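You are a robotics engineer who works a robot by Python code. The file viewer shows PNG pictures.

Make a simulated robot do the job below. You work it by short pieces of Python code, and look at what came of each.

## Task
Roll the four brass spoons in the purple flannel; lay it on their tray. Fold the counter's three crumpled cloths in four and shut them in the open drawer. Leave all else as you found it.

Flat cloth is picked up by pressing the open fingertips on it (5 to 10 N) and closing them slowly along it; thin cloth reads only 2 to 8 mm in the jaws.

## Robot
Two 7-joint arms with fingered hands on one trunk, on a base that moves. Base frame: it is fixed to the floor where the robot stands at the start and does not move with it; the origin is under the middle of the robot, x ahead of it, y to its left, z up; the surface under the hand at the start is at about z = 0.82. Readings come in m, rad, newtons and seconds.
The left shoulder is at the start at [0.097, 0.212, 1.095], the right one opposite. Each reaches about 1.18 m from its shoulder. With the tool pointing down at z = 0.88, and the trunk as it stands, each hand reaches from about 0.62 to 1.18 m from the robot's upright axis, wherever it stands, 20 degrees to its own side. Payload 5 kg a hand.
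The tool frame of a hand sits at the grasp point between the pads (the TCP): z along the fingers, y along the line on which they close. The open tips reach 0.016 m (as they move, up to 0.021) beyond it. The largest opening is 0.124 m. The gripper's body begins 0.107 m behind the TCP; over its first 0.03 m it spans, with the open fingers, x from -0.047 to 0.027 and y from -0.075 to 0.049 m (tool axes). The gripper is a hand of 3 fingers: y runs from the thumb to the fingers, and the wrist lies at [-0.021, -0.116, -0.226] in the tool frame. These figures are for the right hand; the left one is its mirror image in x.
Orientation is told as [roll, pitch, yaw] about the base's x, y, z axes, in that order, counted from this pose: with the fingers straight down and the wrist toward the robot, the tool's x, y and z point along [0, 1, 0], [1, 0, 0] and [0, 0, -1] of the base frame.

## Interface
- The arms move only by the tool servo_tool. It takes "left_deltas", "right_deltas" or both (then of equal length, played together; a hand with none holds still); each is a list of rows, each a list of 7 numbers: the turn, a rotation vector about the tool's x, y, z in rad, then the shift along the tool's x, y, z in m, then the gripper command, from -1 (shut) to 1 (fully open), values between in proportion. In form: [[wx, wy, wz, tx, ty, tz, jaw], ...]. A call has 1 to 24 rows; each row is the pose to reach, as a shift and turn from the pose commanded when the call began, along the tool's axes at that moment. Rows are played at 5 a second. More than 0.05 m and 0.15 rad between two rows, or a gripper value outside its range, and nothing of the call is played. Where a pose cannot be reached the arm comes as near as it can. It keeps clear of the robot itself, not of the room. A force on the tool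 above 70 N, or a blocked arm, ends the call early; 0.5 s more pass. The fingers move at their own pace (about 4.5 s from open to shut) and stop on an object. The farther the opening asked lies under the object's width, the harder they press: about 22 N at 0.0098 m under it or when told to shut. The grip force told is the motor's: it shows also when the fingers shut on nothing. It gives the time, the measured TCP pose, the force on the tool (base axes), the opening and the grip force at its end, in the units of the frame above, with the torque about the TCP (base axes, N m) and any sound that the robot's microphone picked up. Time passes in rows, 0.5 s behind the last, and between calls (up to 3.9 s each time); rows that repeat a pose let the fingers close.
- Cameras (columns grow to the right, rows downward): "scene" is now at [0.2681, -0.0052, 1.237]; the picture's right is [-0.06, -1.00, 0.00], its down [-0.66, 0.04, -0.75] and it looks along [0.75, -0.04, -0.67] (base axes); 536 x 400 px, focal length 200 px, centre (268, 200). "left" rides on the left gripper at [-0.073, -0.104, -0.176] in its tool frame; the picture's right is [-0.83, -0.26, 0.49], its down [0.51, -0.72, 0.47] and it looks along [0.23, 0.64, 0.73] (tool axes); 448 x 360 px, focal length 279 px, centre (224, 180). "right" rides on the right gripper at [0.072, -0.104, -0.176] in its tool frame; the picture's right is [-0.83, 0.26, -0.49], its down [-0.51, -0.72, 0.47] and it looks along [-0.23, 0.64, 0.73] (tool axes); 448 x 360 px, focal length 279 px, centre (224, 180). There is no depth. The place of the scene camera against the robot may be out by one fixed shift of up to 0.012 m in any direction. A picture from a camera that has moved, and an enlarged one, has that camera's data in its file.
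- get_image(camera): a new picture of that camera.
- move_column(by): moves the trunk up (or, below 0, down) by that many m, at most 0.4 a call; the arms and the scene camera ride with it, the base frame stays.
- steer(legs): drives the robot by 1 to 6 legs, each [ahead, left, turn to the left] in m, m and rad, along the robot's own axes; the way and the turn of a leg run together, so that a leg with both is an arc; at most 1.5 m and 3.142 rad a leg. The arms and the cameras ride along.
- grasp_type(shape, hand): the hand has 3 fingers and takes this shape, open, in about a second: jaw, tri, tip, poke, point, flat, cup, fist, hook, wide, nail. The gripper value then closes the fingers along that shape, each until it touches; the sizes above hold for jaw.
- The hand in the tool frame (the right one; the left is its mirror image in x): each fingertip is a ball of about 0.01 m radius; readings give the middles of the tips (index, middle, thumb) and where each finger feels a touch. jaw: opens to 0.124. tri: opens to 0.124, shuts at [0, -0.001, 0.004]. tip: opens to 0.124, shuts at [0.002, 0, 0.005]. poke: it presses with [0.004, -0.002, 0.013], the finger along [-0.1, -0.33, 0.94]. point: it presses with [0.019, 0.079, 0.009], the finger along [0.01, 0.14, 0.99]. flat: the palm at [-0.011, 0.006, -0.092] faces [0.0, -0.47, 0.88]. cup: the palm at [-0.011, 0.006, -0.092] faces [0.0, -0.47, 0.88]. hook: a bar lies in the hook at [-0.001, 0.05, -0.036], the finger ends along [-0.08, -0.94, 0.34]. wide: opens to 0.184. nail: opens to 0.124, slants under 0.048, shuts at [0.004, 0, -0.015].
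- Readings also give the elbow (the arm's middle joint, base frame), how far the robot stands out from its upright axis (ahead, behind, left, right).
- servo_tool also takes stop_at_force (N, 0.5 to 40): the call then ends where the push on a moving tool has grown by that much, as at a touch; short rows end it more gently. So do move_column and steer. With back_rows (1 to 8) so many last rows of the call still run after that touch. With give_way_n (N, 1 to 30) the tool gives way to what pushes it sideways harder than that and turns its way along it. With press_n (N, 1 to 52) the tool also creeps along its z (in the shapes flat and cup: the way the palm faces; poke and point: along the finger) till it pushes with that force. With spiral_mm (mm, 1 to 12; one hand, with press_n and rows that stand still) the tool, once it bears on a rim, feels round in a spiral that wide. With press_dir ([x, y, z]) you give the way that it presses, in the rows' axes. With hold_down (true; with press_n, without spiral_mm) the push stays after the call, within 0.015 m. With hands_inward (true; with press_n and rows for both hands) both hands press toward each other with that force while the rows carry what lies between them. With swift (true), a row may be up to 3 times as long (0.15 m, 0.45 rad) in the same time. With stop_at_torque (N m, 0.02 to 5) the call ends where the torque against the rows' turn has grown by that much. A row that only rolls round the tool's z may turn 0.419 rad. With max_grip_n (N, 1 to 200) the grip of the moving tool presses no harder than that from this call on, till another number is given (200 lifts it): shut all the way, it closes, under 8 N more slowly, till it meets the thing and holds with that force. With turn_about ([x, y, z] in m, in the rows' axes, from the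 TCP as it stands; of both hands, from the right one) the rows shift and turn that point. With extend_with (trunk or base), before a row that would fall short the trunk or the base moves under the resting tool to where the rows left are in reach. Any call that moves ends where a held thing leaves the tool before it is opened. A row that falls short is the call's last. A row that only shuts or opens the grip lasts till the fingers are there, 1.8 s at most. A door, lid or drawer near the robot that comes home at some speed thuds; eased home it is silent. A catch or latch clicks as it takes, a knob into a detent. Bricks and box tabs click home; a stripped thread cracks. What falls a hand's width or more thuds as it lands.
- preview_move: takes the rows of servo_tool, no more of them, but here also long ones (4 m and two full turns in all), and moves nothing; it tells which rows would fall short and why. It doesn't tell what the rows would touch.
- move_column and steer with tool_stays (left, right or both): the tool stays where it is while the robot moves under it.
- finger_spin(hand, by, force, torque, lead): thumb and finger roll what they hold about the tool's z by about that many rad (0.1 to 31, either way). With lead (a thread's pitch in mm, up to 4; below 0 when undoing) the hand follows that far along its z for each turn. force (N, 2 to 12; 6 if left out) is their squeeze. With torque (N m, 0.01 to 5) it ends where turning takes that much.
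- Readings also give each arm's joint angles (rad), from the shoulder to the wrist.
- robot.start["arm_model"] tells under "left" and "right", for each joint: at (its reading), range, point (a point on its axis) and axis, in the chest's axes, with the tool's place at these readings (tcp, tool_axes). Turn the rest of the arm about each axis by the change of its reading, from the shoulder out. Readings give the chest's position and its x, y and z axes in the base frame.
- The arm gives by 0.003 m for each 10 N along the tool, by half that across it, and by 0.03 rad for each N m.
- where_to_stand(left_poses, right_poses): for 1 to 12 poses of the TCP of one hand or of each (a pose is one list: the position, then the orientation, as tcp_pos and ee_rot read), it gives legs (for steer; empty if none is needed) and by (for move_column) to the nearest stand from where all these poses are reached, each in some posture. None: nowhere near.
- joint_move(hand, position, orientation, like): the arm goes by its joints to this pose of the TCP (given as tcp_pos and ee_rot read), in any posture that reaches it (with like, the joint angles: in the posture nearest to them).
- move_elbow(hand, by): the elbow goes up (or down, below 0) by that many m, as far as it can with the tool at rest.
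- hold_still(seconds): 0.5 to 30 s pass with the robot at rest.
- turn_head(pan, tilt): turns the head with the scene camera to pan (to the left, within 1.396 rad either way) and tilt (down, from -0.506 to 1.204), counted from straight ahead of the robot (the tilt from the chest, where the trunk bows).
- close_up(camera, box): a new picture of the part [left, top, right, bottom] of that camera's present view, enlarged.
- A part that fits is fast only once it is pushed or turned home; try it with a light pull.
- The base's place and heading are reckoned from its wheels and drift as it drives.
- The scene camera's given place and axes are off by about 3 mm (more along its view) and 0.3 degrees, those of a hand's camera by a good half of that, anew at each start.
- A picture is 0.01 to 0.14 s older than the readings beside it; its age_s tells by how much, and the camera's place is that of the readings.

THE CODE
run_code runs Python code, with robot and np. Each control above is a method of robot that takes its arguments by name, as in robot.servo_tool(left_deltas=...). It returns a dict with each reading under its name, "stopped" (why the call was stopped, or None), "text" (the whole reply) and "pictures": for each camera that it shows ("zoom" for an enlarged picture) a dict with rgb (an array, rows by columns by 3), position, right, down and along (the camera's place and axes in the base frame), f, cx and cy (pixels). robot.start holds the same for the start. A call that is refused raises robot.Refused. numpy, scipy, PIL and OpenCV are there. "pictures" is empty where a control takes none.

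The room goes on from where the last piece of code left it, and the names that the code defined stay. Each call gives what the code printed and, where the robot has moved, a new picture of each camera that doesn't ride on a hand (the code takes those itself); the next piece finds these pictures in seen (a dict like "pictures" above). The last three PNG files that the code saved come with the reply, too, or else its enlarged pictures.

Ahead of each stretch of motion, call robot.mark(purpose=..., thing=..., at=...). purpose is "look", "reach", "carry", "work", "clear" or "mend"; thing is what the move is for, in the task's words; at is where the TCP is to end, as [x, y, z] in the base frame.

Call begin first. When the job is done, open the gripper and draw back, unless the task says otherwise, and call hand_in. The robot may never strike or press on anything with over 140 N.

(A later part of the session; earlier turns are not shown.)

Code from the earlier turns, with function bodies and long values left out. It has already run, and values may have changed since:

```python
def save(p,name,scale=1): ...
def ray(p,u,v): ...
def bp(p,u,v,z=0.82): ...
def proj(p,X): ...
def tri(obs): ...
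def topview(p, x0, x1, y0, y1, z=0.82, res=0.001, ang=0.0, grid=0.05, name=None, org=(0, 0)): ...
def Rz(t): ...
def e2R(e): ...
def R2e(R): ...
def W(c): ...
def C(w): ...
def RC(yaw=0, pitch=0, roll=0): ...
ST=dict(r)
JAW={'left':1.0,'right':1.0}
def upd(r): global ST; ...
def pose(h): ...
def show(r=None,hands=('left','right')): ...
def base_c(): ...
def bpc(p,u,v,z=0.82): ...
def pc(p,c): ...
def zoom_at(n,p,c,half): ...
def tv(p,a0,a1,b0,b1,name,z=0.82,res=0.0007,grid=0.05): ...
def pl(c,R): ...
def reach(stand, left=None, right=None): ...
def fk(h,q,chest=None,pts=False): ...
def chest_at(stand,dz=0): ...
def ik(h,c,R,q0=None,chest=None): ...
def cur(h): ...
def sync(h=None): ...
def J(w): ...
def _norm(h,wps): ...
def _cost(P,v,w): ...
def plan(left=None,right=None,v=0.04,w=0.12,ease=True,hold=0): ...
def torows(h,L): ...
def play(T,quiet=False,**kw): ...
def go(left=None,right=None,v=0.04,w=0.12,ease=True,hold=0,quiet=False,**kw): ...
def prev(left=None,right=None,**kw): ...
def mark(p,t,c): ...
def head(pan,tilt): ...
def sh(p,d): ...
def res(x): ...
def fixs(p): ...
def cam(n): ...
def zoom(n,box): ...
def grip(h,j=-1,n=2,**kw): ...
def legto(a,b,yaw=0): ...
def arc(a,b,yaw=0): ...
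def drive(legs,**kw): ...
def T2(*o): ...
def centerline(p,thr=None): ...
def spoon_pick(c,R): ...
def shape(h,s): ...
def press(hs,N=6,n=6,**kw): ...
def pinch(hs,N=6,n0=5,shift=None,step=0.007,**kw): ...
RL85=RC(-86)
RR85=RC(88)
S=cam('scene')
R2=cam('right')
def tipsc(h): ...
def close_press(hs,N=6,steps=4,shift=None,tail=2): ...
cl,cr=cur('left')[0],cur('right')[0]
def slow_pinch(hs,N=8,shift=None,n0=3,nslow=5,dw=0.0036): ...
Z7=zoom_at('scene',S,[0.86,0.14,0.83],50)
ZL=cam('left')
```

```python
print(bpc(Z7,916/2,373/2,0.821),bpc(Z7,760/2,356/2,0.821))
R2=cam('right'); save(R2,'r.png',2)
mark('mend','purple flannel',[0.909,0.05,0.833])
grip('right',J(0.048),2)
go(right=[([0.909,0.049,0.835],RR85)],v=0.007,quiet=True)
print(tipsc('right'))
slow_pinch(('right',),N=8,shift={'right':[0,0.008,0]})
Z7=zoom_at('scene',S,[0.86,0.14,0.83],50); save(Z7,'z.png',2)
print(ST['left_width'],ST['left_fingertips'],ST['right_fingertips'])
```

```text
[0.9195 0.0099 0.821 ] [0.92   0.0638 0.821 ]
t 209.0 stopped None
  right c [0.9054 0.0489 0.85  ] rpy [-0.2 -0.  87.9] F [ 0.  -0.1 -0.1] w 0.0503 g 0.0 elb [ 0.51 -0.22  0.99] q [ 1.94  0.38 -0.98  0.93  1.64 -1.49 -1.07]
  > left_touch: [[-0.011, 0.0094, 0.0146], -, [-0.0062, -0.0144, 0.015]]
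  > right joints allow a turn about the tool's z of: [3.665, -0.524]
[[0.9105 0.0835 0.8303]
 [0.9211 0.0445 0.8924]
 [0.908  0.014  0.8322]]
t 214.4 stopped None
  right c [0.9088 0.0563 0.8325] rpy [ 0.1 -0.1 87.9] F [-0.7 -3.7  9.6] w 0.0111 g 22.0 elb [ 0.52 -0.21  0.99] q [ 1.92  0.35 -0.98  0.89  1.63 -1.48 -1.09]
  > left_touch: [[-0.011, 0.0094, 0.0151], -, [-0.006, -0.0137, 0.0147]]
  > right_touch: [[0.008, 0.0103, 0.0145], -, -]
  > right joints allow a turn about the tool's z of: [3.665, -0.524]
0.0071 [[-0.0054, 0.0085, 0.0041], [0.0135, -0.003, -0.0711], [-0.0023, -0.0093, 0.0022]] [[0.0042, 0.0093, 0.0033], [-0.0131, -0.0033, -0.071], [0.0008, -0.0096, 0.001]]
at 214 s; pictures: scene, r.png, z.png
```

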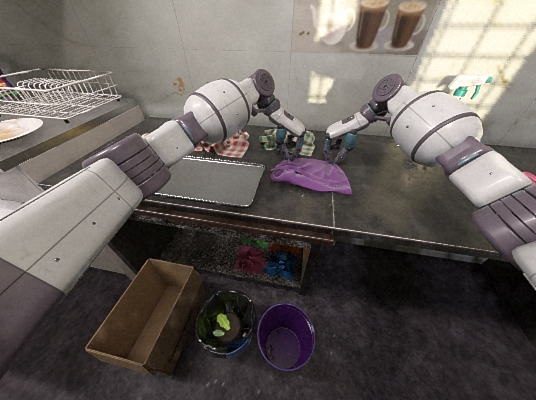

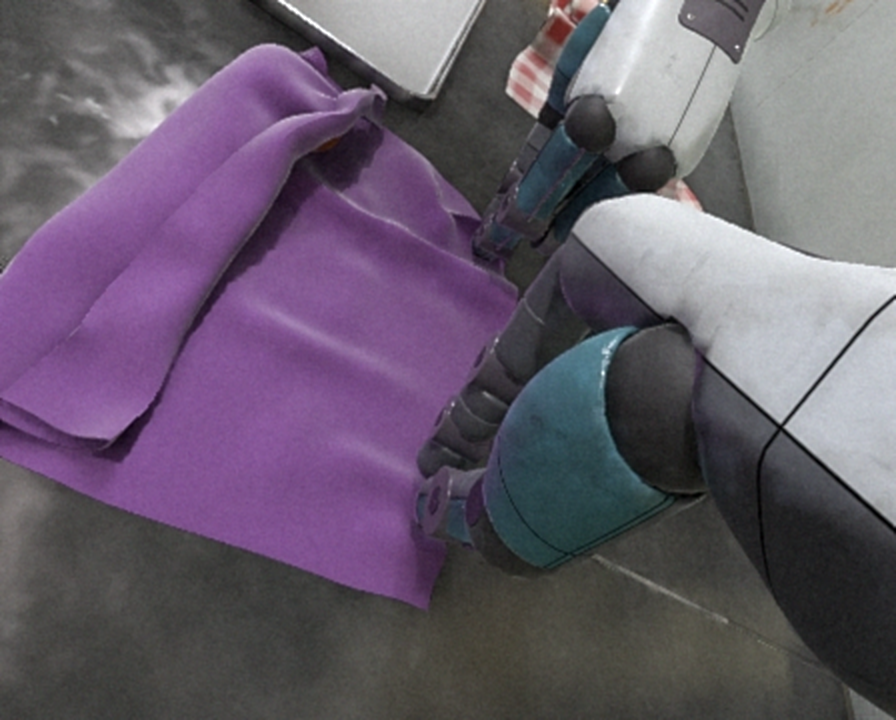

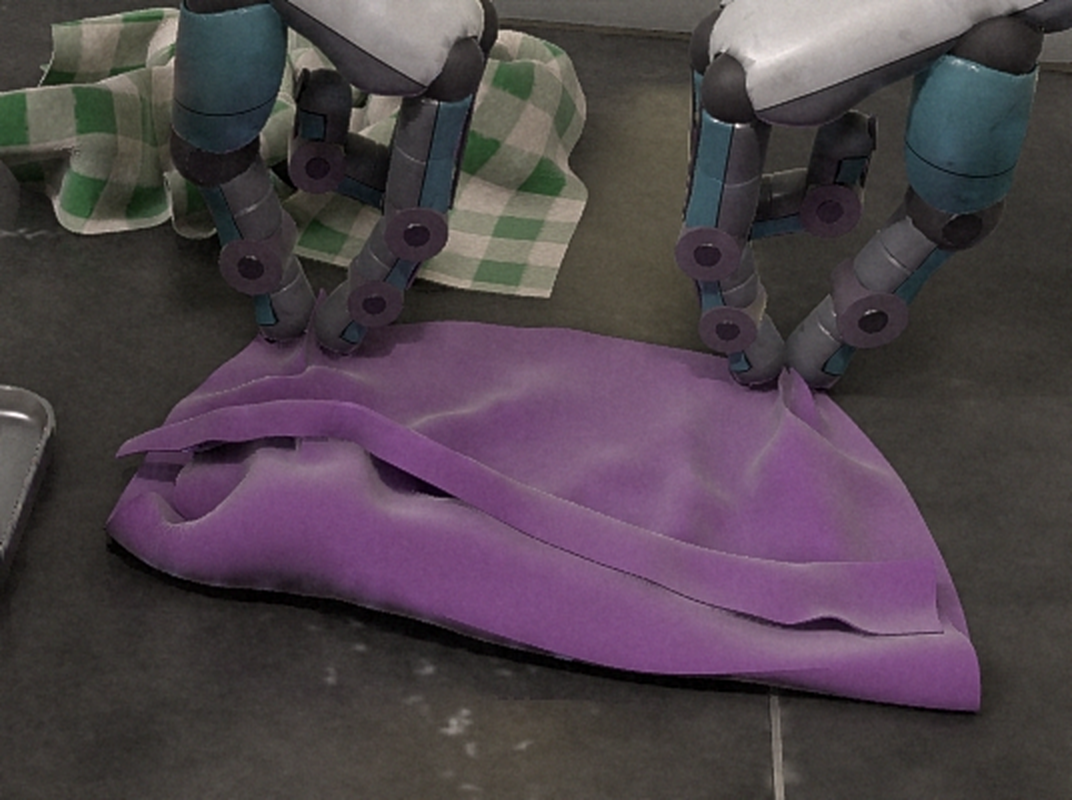

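```python
mark('work','purple flannel',[0.738,0.228,0.866])
go(left=[([0.893,0.224,0.862],RC(-86,0,6))],right=[([0.901,0.056,0.864],RC(88,0,-6))],v=0.01)
Z7=zoom_at('scene',S,[0.85,0.14,0.85],50); save(Z7,'z.png',2)
print(ST['left_fingertips'],ST['right_fingertips'])
```

```text
! off right 0.006 0.006
t 215.9 stopped None
  left c [0.8928 0.2242 0.858 ] rpy [  5.9  -0.5 -86. ] F [ 0.3 -0.1  0.1] w 0.0071 g 21.5 elb [0.5  0.54 0.99] q [ 1.93  0.47 -1.06  1.13  1.66 -1.34 -0.98]
  right c [0.9014 0.0576 0.8582] rpy [-5.8  0.2 87.9] F [-0.2 -0.2 -0.4] w 0.0078 g 22.2 elb [ 0.5  -0.24  0.98] q [ 1.91  0.42 -0.96  1.07  1.59 -1.42 -1.03]
  > left joints allow a turn about the tool's z of: [1.222, -4.014]
  > right joints allow a turn about the tool's z of: [4.014, -1.047]
[[-0.0054, 0.0085, 0.0041], [0.0135, -0.003, -0.0711], [-0.0023, -0.0093, 0.0022]] [[0.0073, 0.0093, 0.0035], [-0.0131, -0.0033, -0.071], [0.0024, -0.009, 0.0019]]
at 216 s; pictures: scene, z.png
```

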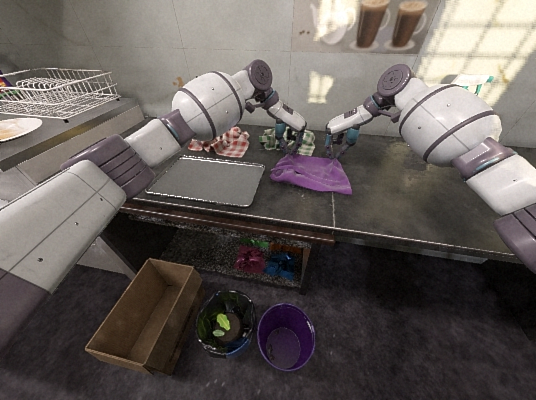

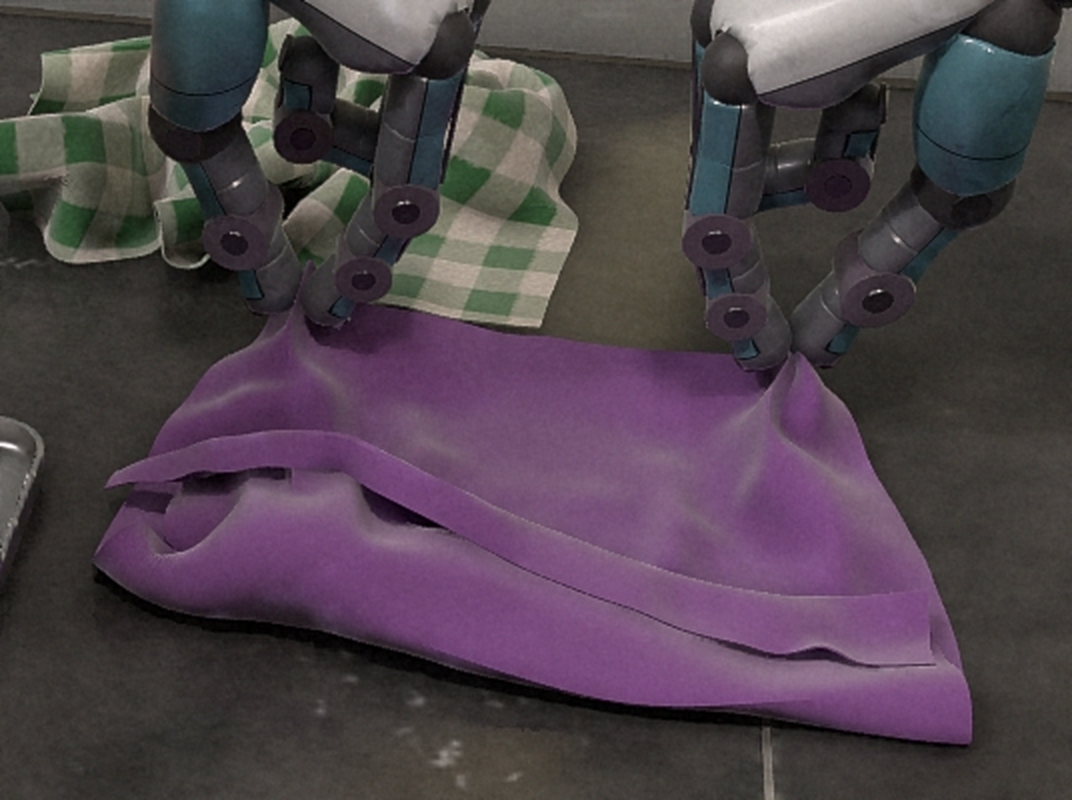

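```python
wl=[([0.865,0.226,0.893],RC(-86,0,14)),([0.82,0.228,0.908],RC(-86,0,22)),([0.775,0.229,0.895],RC(-87,0,29)),([0.748,0.229,0.878],RC(-88,0,33))]
wr=[([0.868,0.056,0.893],RC(88,0,-14)),([0.82,0.055,0.905],RC(88,0,-22)),([0.772,0.054,0.888],RC(88,0,-29)),([0.742,0.054,0.866],RC(88,0,-33))]
prev(left=wl,right=wr)
go(left=wl,right=wr,v=0.012)
S=cam('scene');Z7=zoom_at('scene',S,[0.77,0.14,0.85],55); save(Z7,'z.png',2)
ZL=cam('left'); save(ZL,'l.png',2); R2=cam('right'); save(R2,'r.png',2)
```

```text
6 rows: every row is in reach
left fingertips at the last pose, as now bent (base frame): [[0.777, -0.029, 0.871], [0.756, -0.012, 0.944], [0.785, -0.012, 0.875]]
right fingertips at the last pose, as now bent (base frame): [[0.719, -0.178, 0.859], [0.692, -0.18, 0.932], [0.716, -0.196, 0.863]]
t 219.9 stopped None
  left c [0.7484 0.2294 0.8777] rpy [ 33.    0.2 -88.3] F [0.2 0.3 0.9] w 0.0071 g 21.8 elb [0.39 0.69 0.97] q [ 1.77  0.84 -1.06  1.96  1.28 -1.01 -0.7 ]
  right c [0.7418 0.0531 0.8653] rpy [-33.3  -0.2  88.3] F [-0.1 -0.  -0.4] w 0.0078 g 21.7 elb [ 0.38 -0.4   0.93] q [ 1.65  0.81 -0.94  1.98  1.23 -1.07 -0.73]
  > left joints allow a turn about the tool's z of: [3.316, -3.316]
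  > right joints allow a turn about the tool's z of: [3.316, -3.316]
at 220 s; pictures: scene, z.png, l.png, r.png
```

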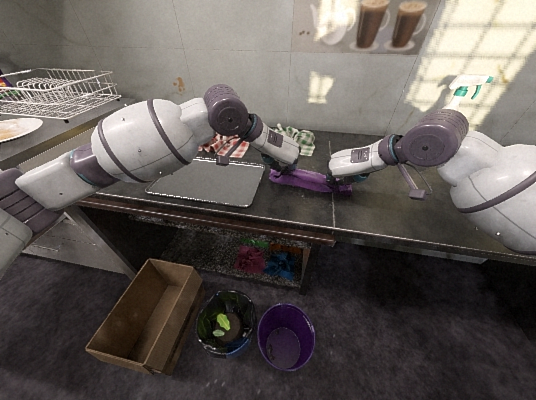

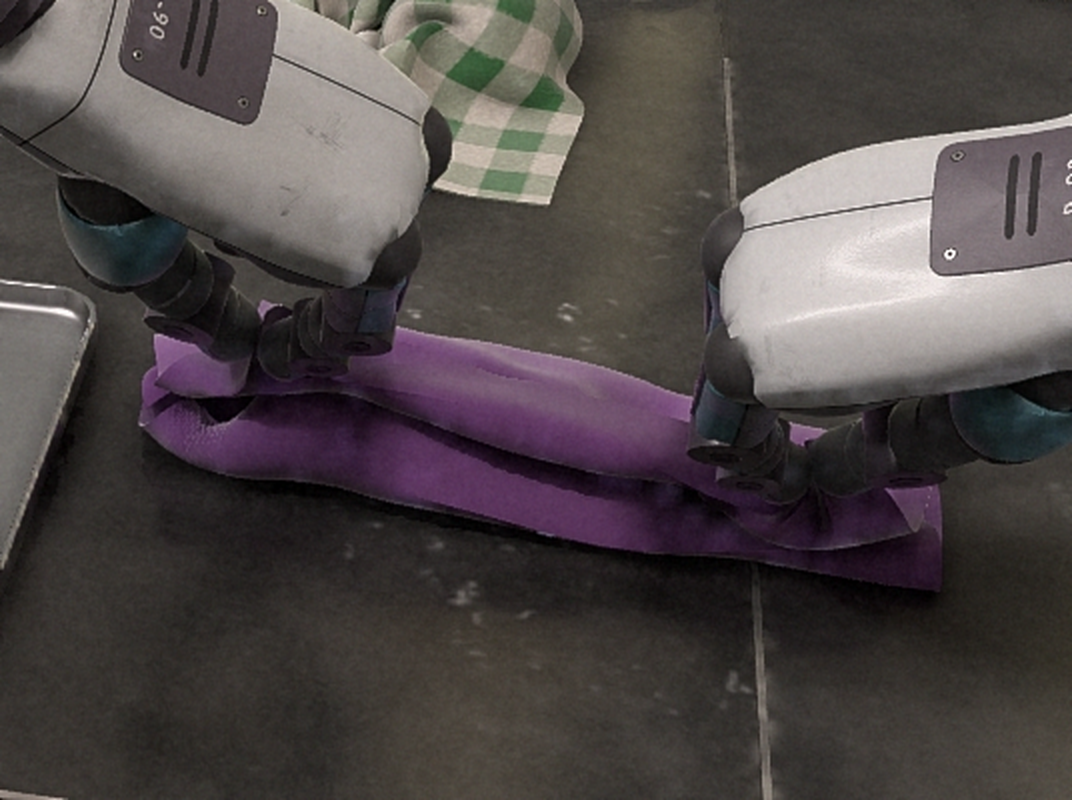

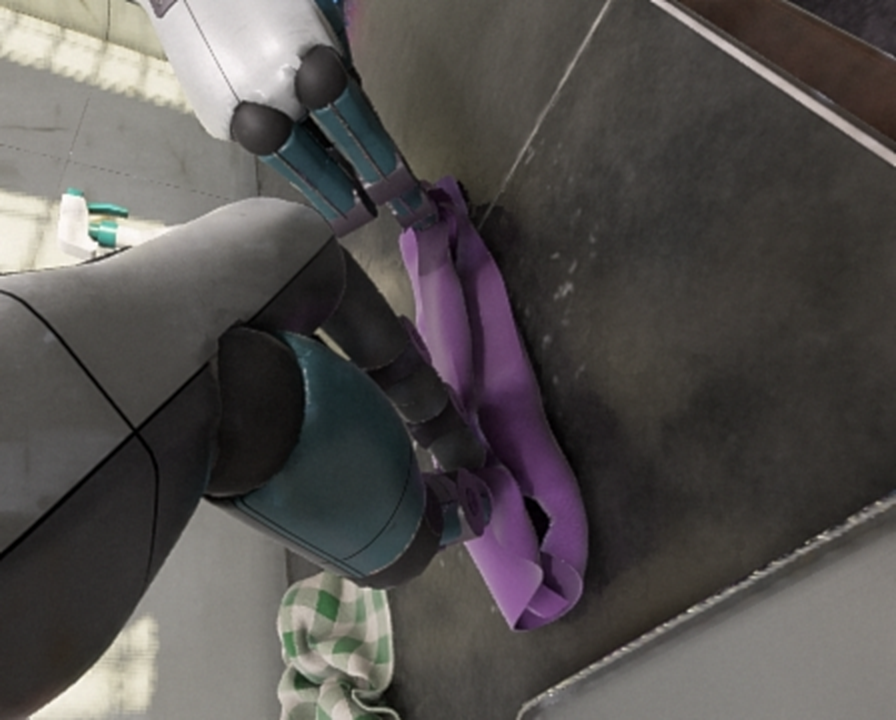

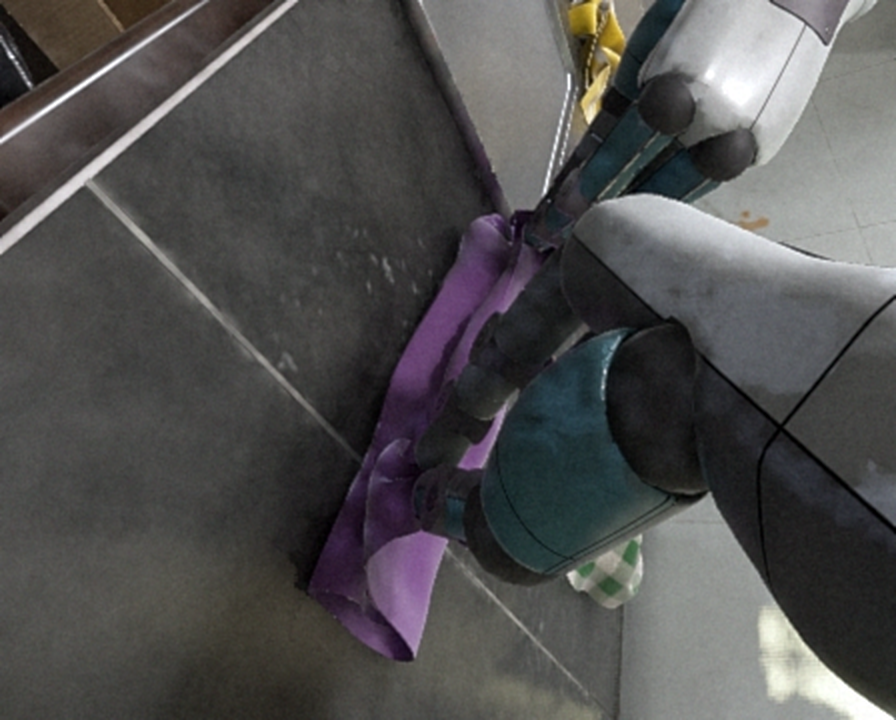

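```python
wl=[([0.728,0.231,0.868],RC(-88,0,38)),([0.716,0.231,0.858],RC(-88,0,40))]
wr=[([0.72,0.052,0.857],RC(88,0,-38)),([0.704,0.052,0.848],RC(88,0,-40))]
prev(left=wl,right=wr)
go(left=wl,right=wr,v=0.008)
S=cam('scene');Z7=zoom_at('scene',S,[0.75,0.14,0.85],55); save(Z7,'z.png',2)
ZL=cam('left'); save(ZL,'l.png',2); R2=cam('right'); save(R2,'r.png',2)
```

```text
3 rows: every row is in reach
left fingertips at the last pose, as now bent (base frame): [[0.748, -0.018, 0.851], [0.719, 0.003, 0.92], [0.756, -0.001, 0.856]]
right fingertips at the last pose, as now bent (base frame): [[0.684, -0.167, 0.841], [0.649, -0.166, 0.911], [0.68, -0.185, 0.846]]
t 222.4 stopped None
  left c [0.7163 0.2305 0.8584] rpy [ 40.2   0.  -88.1] F [0.4 0.1 1.1] w 0.0071 g 22.0 elb [0.36 0.71 0.95] q [ 1.7   0.91 -1.08  2.11  1.08 -0.92 -0.61]
  right c [0.7032 0.0515 0.8491] rpy [-39.6   0.   88.3] F [-0.1  0.2 -0.1] w 0.0078 g 21.9 elb [ 0.34 -0.42  0.92] q [ 1.57  0.89 -0.94  2.14  1.06 -0.98 -0.65]
  > left joints allow a turn about the tool's z of: [3.665, -3.491]
  > right joints allow a turn about the tool's z of: [3.491, -3.84]
at 222 s; pictures: scene, z.png, l.png, r.png
```

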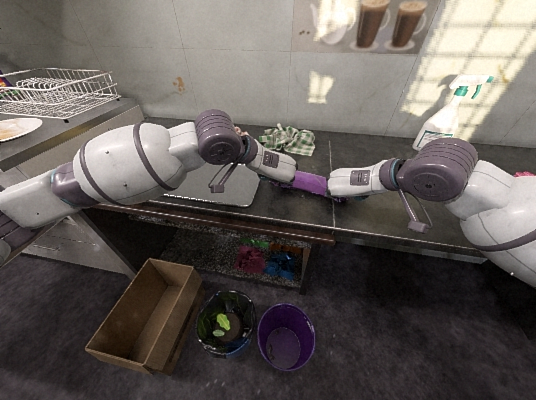

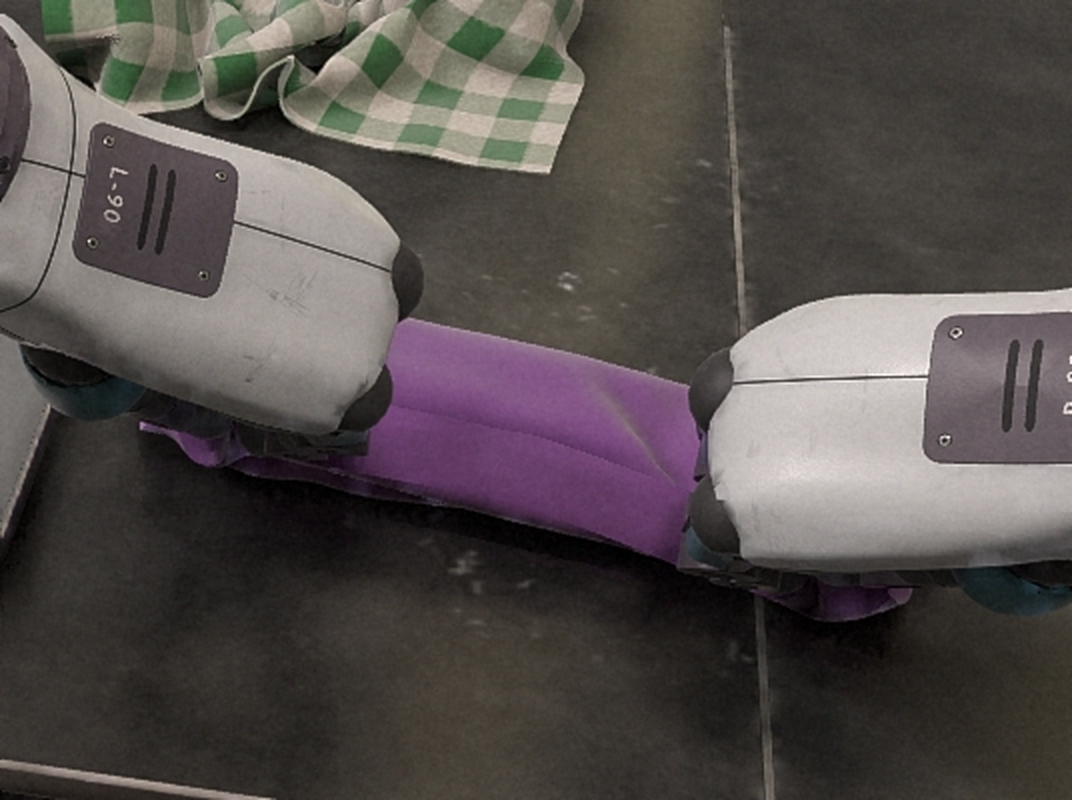

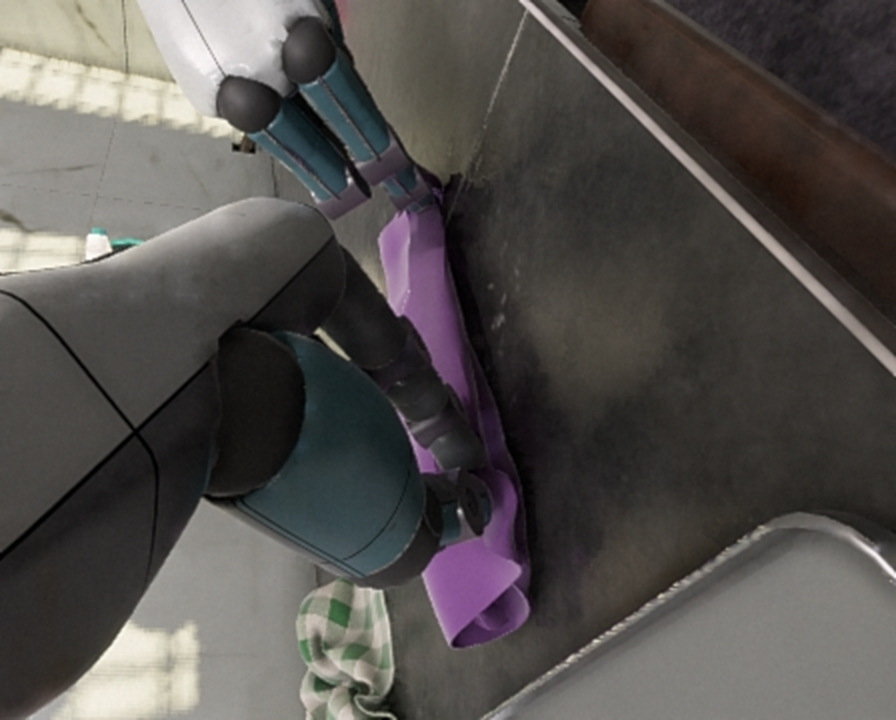

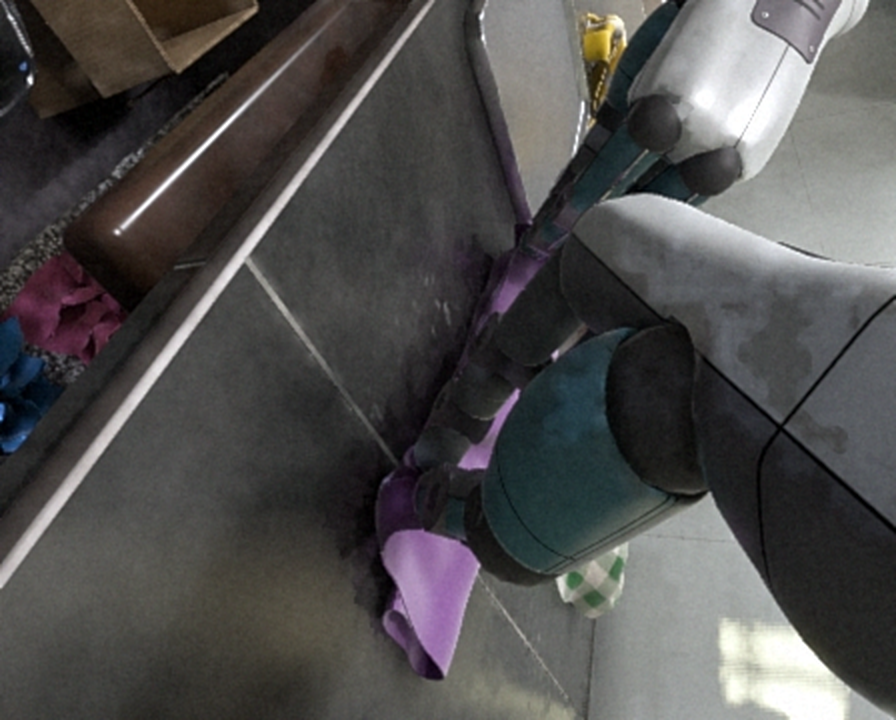

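```python
Z8=zoom_at('scene',S,[0.74,0.135,0.85],22); save(Z8,'z.png',2)
ZL2=zoom('left',[160,80,290,200]); save(ZL2,'l.png',2)
ZL3=zoom('left',[180,220,300,335]); save(ZL3,'l2.png',2)
```

```text
at 222 s; pictures: z.png, l.png, l2.png
```

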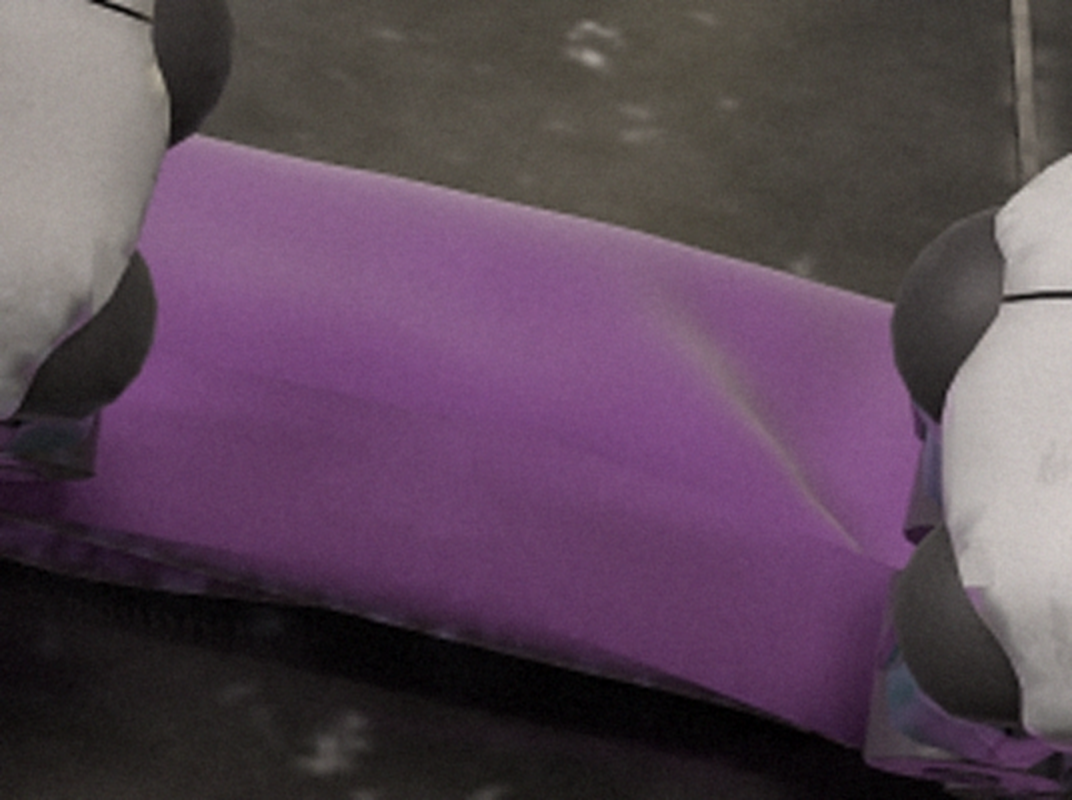

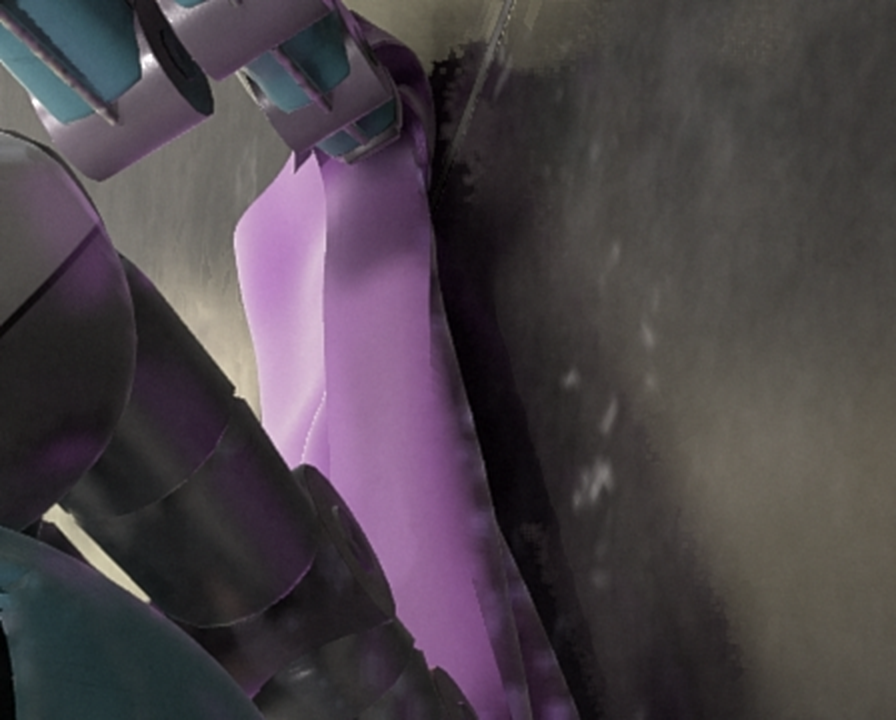

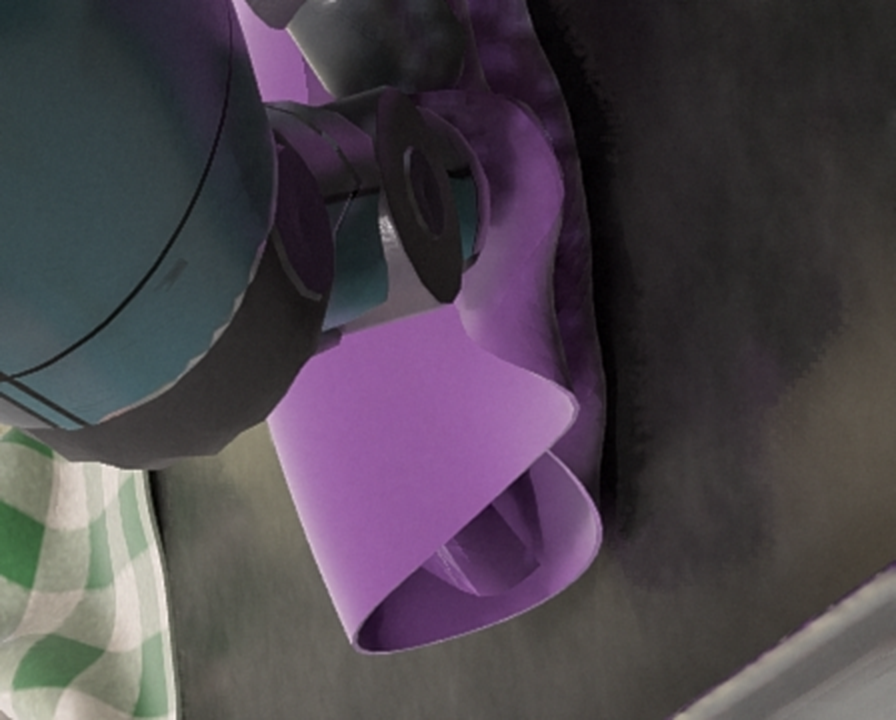

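```python
wl=[([0.710,0.232,0.860],RC(-88,0,58)),([0.704,0.233,0.858],RC(-88,0,75))]
wr=[([0.699,0.051,0.856],RC(88,0,-58)),([0.694,0.050,0.855],RC(88,0,-75))]
prev(left=wl,right=wr)
for h,w_ in(('left',wl),('right',wr)):
    q,e=ik(h,w_[-1][0],w_[-1][1]); P=fk(h,q,pts=True)[2]; print(h,np.round(q,2),e,[C(x) for x in P[3:]])
```

```text
7 rows: every row is in reach
left fingertips at the last pose, as now bent (base frame): [[0.741, -0.013, 0.85], [0.68, 0.017, 0.888], [0.746, 0.005, 0.856]]
right fingertips at the last pose, as now bent (base frame): [[0.679, -0.167, 0.847], [0.612, -0.154, 0.885], [0.672, -0.182, 0.853]]
left [ 1.24  0.91 -0.86  2.29  0.24 -0.66 -0.58] 3.3337323640183056e-05 [array([0.2681, 0.7152, 0.846 ]), array([0.359 , 0.6026, 0.864 ]), array([0.4878, 0.3414, 0.9371]), array([0.5314, 0.3098, 0.9257])]
right [ 1.13  0.87 -0.76  2.31  0.29 -0.68 -0.69] 2.9628600647293593e-05 [array([ 0.2488, -0.4199,  0.8194]), array([ 0.3424, -0.3109,  0.8442]), array([ 0.4779, -0.0583,  0.934 ]), array([ 0.5214, -0.0267,  0.9226])]
at 222 s; pictures: scene
```

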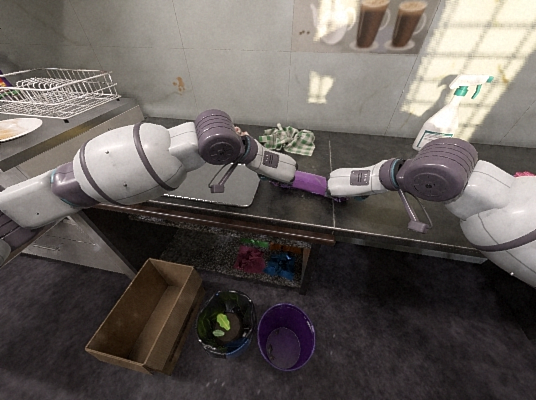

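```python
wl=[([0.710,0.232,0.860],RC(-88,0,57)),([0.705,0.233,0.859],RC(-88,0,72))]
wr=[([0.699,0.051,0.856],RC(88,0,-57)),([0.695,0.050,0.856],RC(88,0,-72))]
go(left=wl,right=wr,v=0.008,w=0.09)
S=cam('scene');Z7=zoom_at('scene',S,[0.74,0.14,0.85],55); save(Z7,'z.png',2)
ZL=cam('left'); save(ZL,'l.png',2); R2=cam('right'); save(R2,'r.png',2)
```

```text
t 224.7 stopped None
  left c [0.7042 0.2331 0.8585] rpy [ 72.2  -0.1 -88. ] F [0.7 0.  2.3] w 0.0071 g 21.6 elb [0.29 0.73 0.88] q [ 1.36  0.96 -0.98  2.29  0.26 -0.67 -0.48]
  right c [0.6955 0.0504 0.8551] rpy [-72.2  -0.1  87.9] F [ 0.1  0.4 -0.2] w 0.0077 g 21.5 elb [ 0.27 -0.43  0.85] q [ 1.25  0.92 -0.86  2.3   0.3  -0.69 -0.58]
  > left joints allow a turn about the tool's z of: [3.491, -1.396]
  > right joints allow a turn about the tool's z of: [1.222, -3.491]
at 225 s; pictures: scene, z.png, l.png, r.png
```

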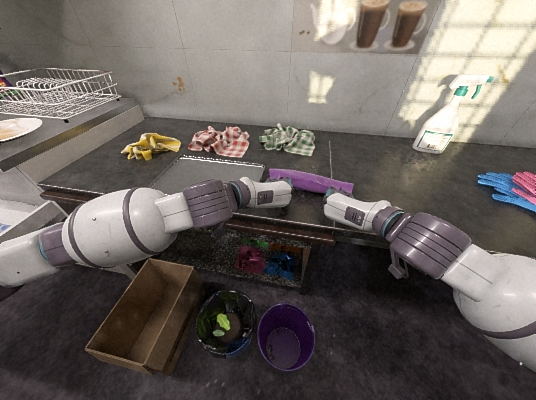

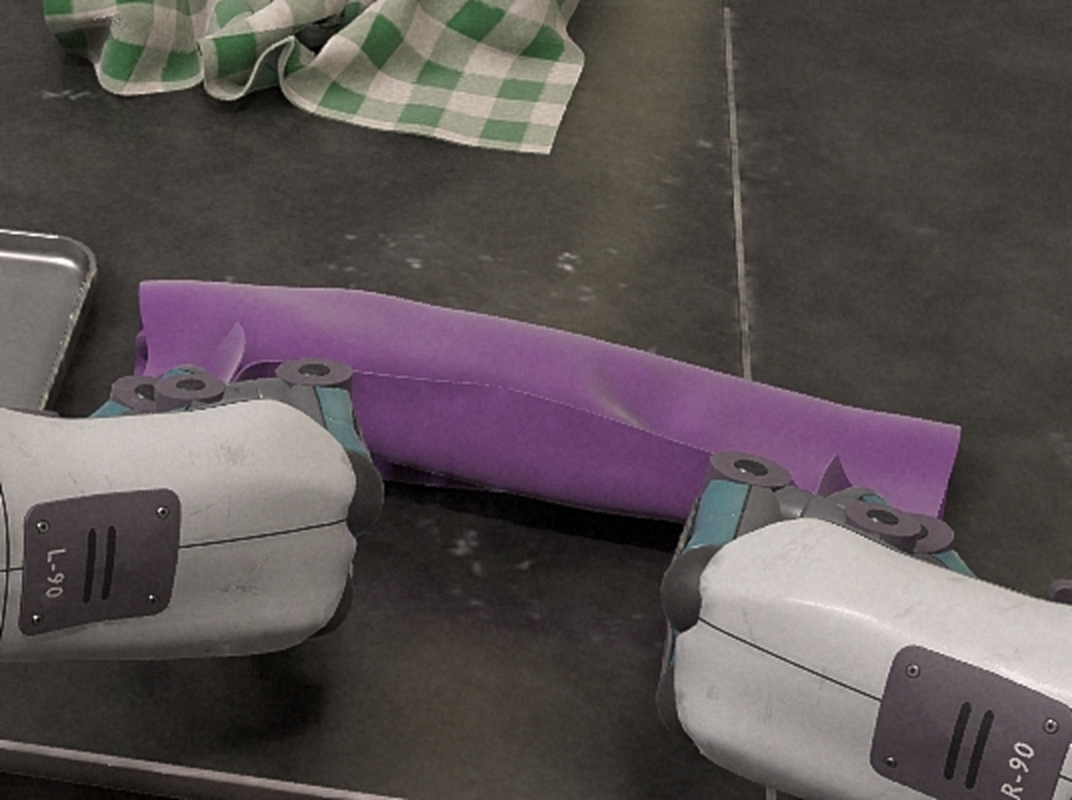

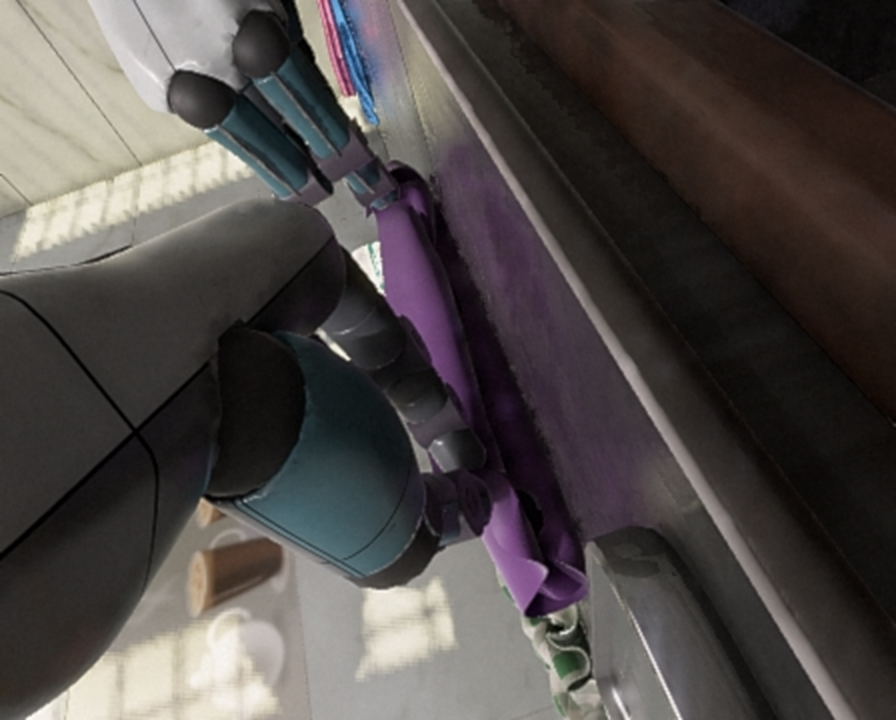

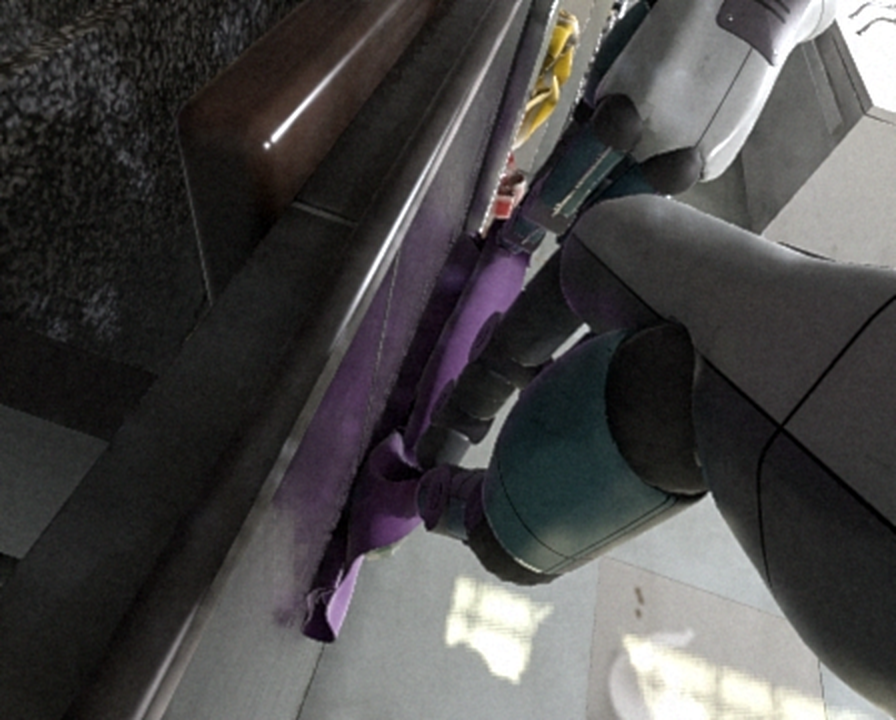

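```python
mark('clear','purple flannel',[0.67,0.24,0.90])
T={h:[(cur(h)[0]+np.array([-0.002,0,0])*(i+1),cur(h)[1],J(0.03)) for i in range(4)] for h in('left','right')}
play(T,quiet=True)
wl=[([0.675,0.236,0.866],RC(-88,0,65),J(0.04)),([0.66,0.27,0.91],RC(-50,0,25),J(0.07)),([0.68,0.29,0.93],RC(-15,0,0),J(0.085))]
wr=[([0.665,0.047,0.864],RC(88,0,-65),J(0.04)),([0.65,0.0,0.91],RC(50,0,-25),J(0.05)),([0.67,-0.04,0.94],RC(15,0,0),J(0.05))]
prev(left=wl,right=wr)
go(left=wl,right=wr,v=0.02,w=0.135)
S=cam('scene');Z7=zoom_at('scene',S,[0.75,0.14,0.84],55); save(Z7,'z.png',2)
ZL=cam('left'); save(ZL,'l.png',2); R2=cam('right'); save(R2,'r.png',2)
```

```text
17 rows: every row is in reach
left fingertips at the last pose, as now bent (base frame): [[0.756, 0.042, 0.925], [0.74, 0.07, 0.987], [0.715, 0.072, 0.926]]
right fingertips at the last pose, as now bent (base frame): [[0.647, -0.252, 0.936], [0.616, -0.264, 0.998], [0.596, -0.249, 0.937]]
t 229.7 stopped None
  left c [0.6792 0.2903 0.9303] rpy [ -0.3   0.4 -14.5] F [ 0.4 -0.1  0.1] w 0.0853 g 0.1 elb [0.39 0.66 0.91] q [ 1.61  0.74 -0.68  2.13  0.93 -1.71  0.71]
  right c [ 0.6693 -0.0391  0.9411] rpy [ 0.   0.3 14.9] F [ 0.3 -0.2  0. ] w 0.049 g 0.0 elb [ 0.37 -0.37  0.89] q [ 1.52  0.73 -0.52  2.15  0.93 -1.78  0.61]
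  > left joints allow a turn about the tool's z of: [3.665, -2.094]
  > right joints allow a turn about the tool's z of: [2.443, -3.665]
at 230 s; pictures: scene, z.png, l.png, r.png
```

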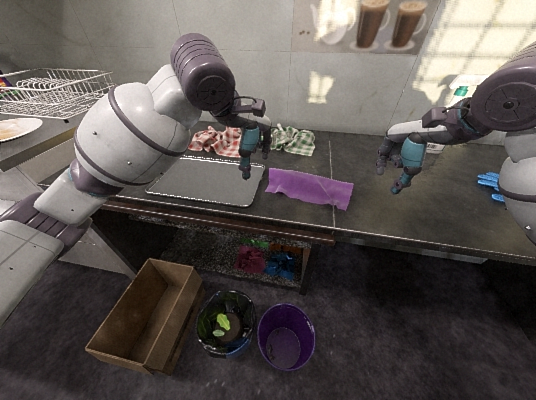

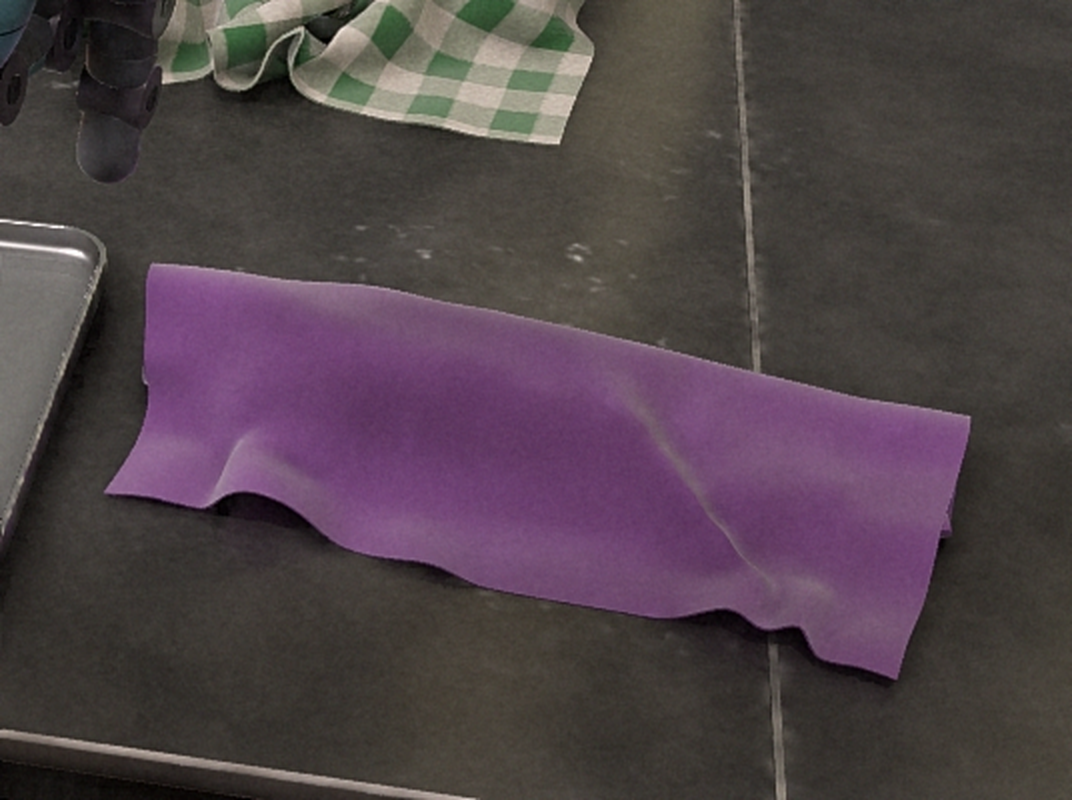

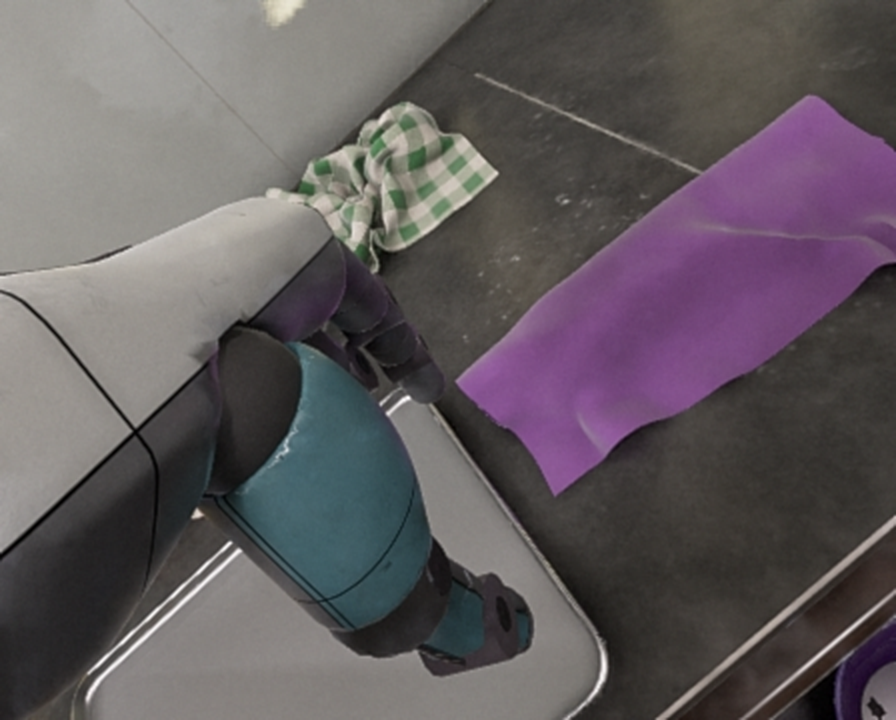

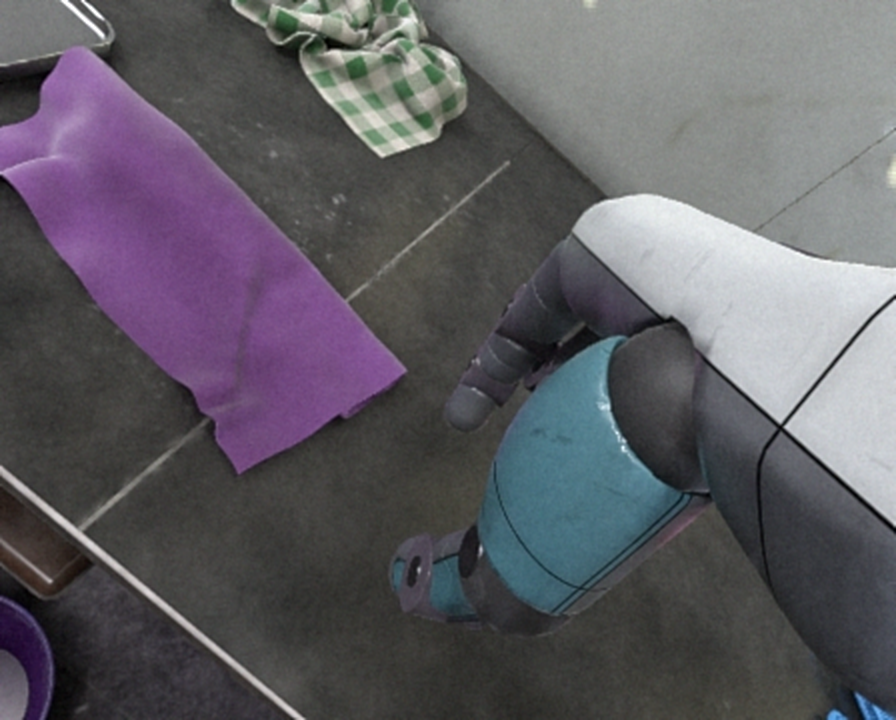

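```python
tv(Z7,0.62,0.90,-0.03,0.33,'t.png',z=0.82,res=0.0004,grid=0.02)
print('far L',T2((Z7,150,265),(ZL,457,382)),T2((Z7,150,265),(R2,72,48)),'far R',T2((Z7,970,418),(R2,406,372)))
for z in(0.84,0.85,0.86):
    print(z,[np.round(bpc(Z7,u/2,v/2,z),3) for u,v in[(370,286),(500,312),(650,346),(800,385)]])
    print(z,[np.round(bpc(ZL,u/2,v/2,z),3) for u,v in[(540,298),(600,252),(660,203),(740,145)]])
    print(z,[np.round(bpc(R2,u/2,v/2,z),3) for u,v in[(180,128),(240,192),(300,252),(350,308)]])
print(C(ZL['position']),C(R2['position']),C(Z7['position']))
```

```text
far L (array([0.7661, 0.2717, 0.8642]), [array([ 2.3, -0.4]), array([-0.7,  1.2])]) (array([0.777 , 0.2745, 0.8531]), [array([1.3, 4.1]), array([ 0.3, -2.6])]) far R (array([ 0.7848, -0.0031,  0.8269]), [array([0.5, 0.4]), array([-0. , -0.3])])
0.84 [array([0.803, 0.202, 0.84 ]), array([0.796, 0.156, 0.84 ]), array([0.787, 0.105, 0.84 ]), array([0.774, 0.056, 0.84 ])]
0.84 [array([0.793, 0.199, 0.84 ]), array([0.788, 0.153, 0.84 ]), array([0.785, 0.108, 0.84 ]), array([0.777, 0.053, 0.84 ])]
0.84 [array([0.796, 0.209, 0.84 ]), array([0.791, 0.153, 0.84 ]), array([0.788, 0.099, 0.84 ]), array([0.782, 0.051, 0.84 ])]
0.85 [array([0.789, 0.201, 0.85 ]), array([0.782, 0.156, 0.85 ]), array([0.772, 0.106, 0.85 ]), array([0.76 , 0.059, 0.85 ])]
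0.85 [array([0.784, 0.201, 0.85 ]), array([0.779, 0.157, 0.85 ]), array([0.776, 0.113, 0.85 ]), array([0.769, 0.06 , 0.85 ])]
0.85 [array([0.788, 0.202, 0.85 ]), array([0.782, 0.147, 0.85 ]), array([0.779, 0.096, 0.85 ]), array([0.773, 0.049, 0.85 ])]
0.86 [array([0.774, 0.2  , 0.86 ]), array([0.767, 0.156, 0.86 ]), array([0.758, 0.108, 0.86 ]), array([0.746, 0.062, 0.86 ])]
0.86 [array([0.775, 0.202, 0.86 ]), array([0.771, 0.16 , 0.86 ]), array([0.768, 0.118, 0.86 ]), array([0.761, 0.068, 0.86 ])]
0.86 [array([0.779, 0.194, 0.86 ]), array([0.774, 0.142, 0.86 ]), array([0.771, 0.092, 0.86 ]), array([0.765, 0.048, 0.86 ])]
[0.5614 0.2463 1.1077] [0.5511 0.0038 1.1174] [0.2273 0.1692 1.2327]
at 230 s; pictures: t.png
```

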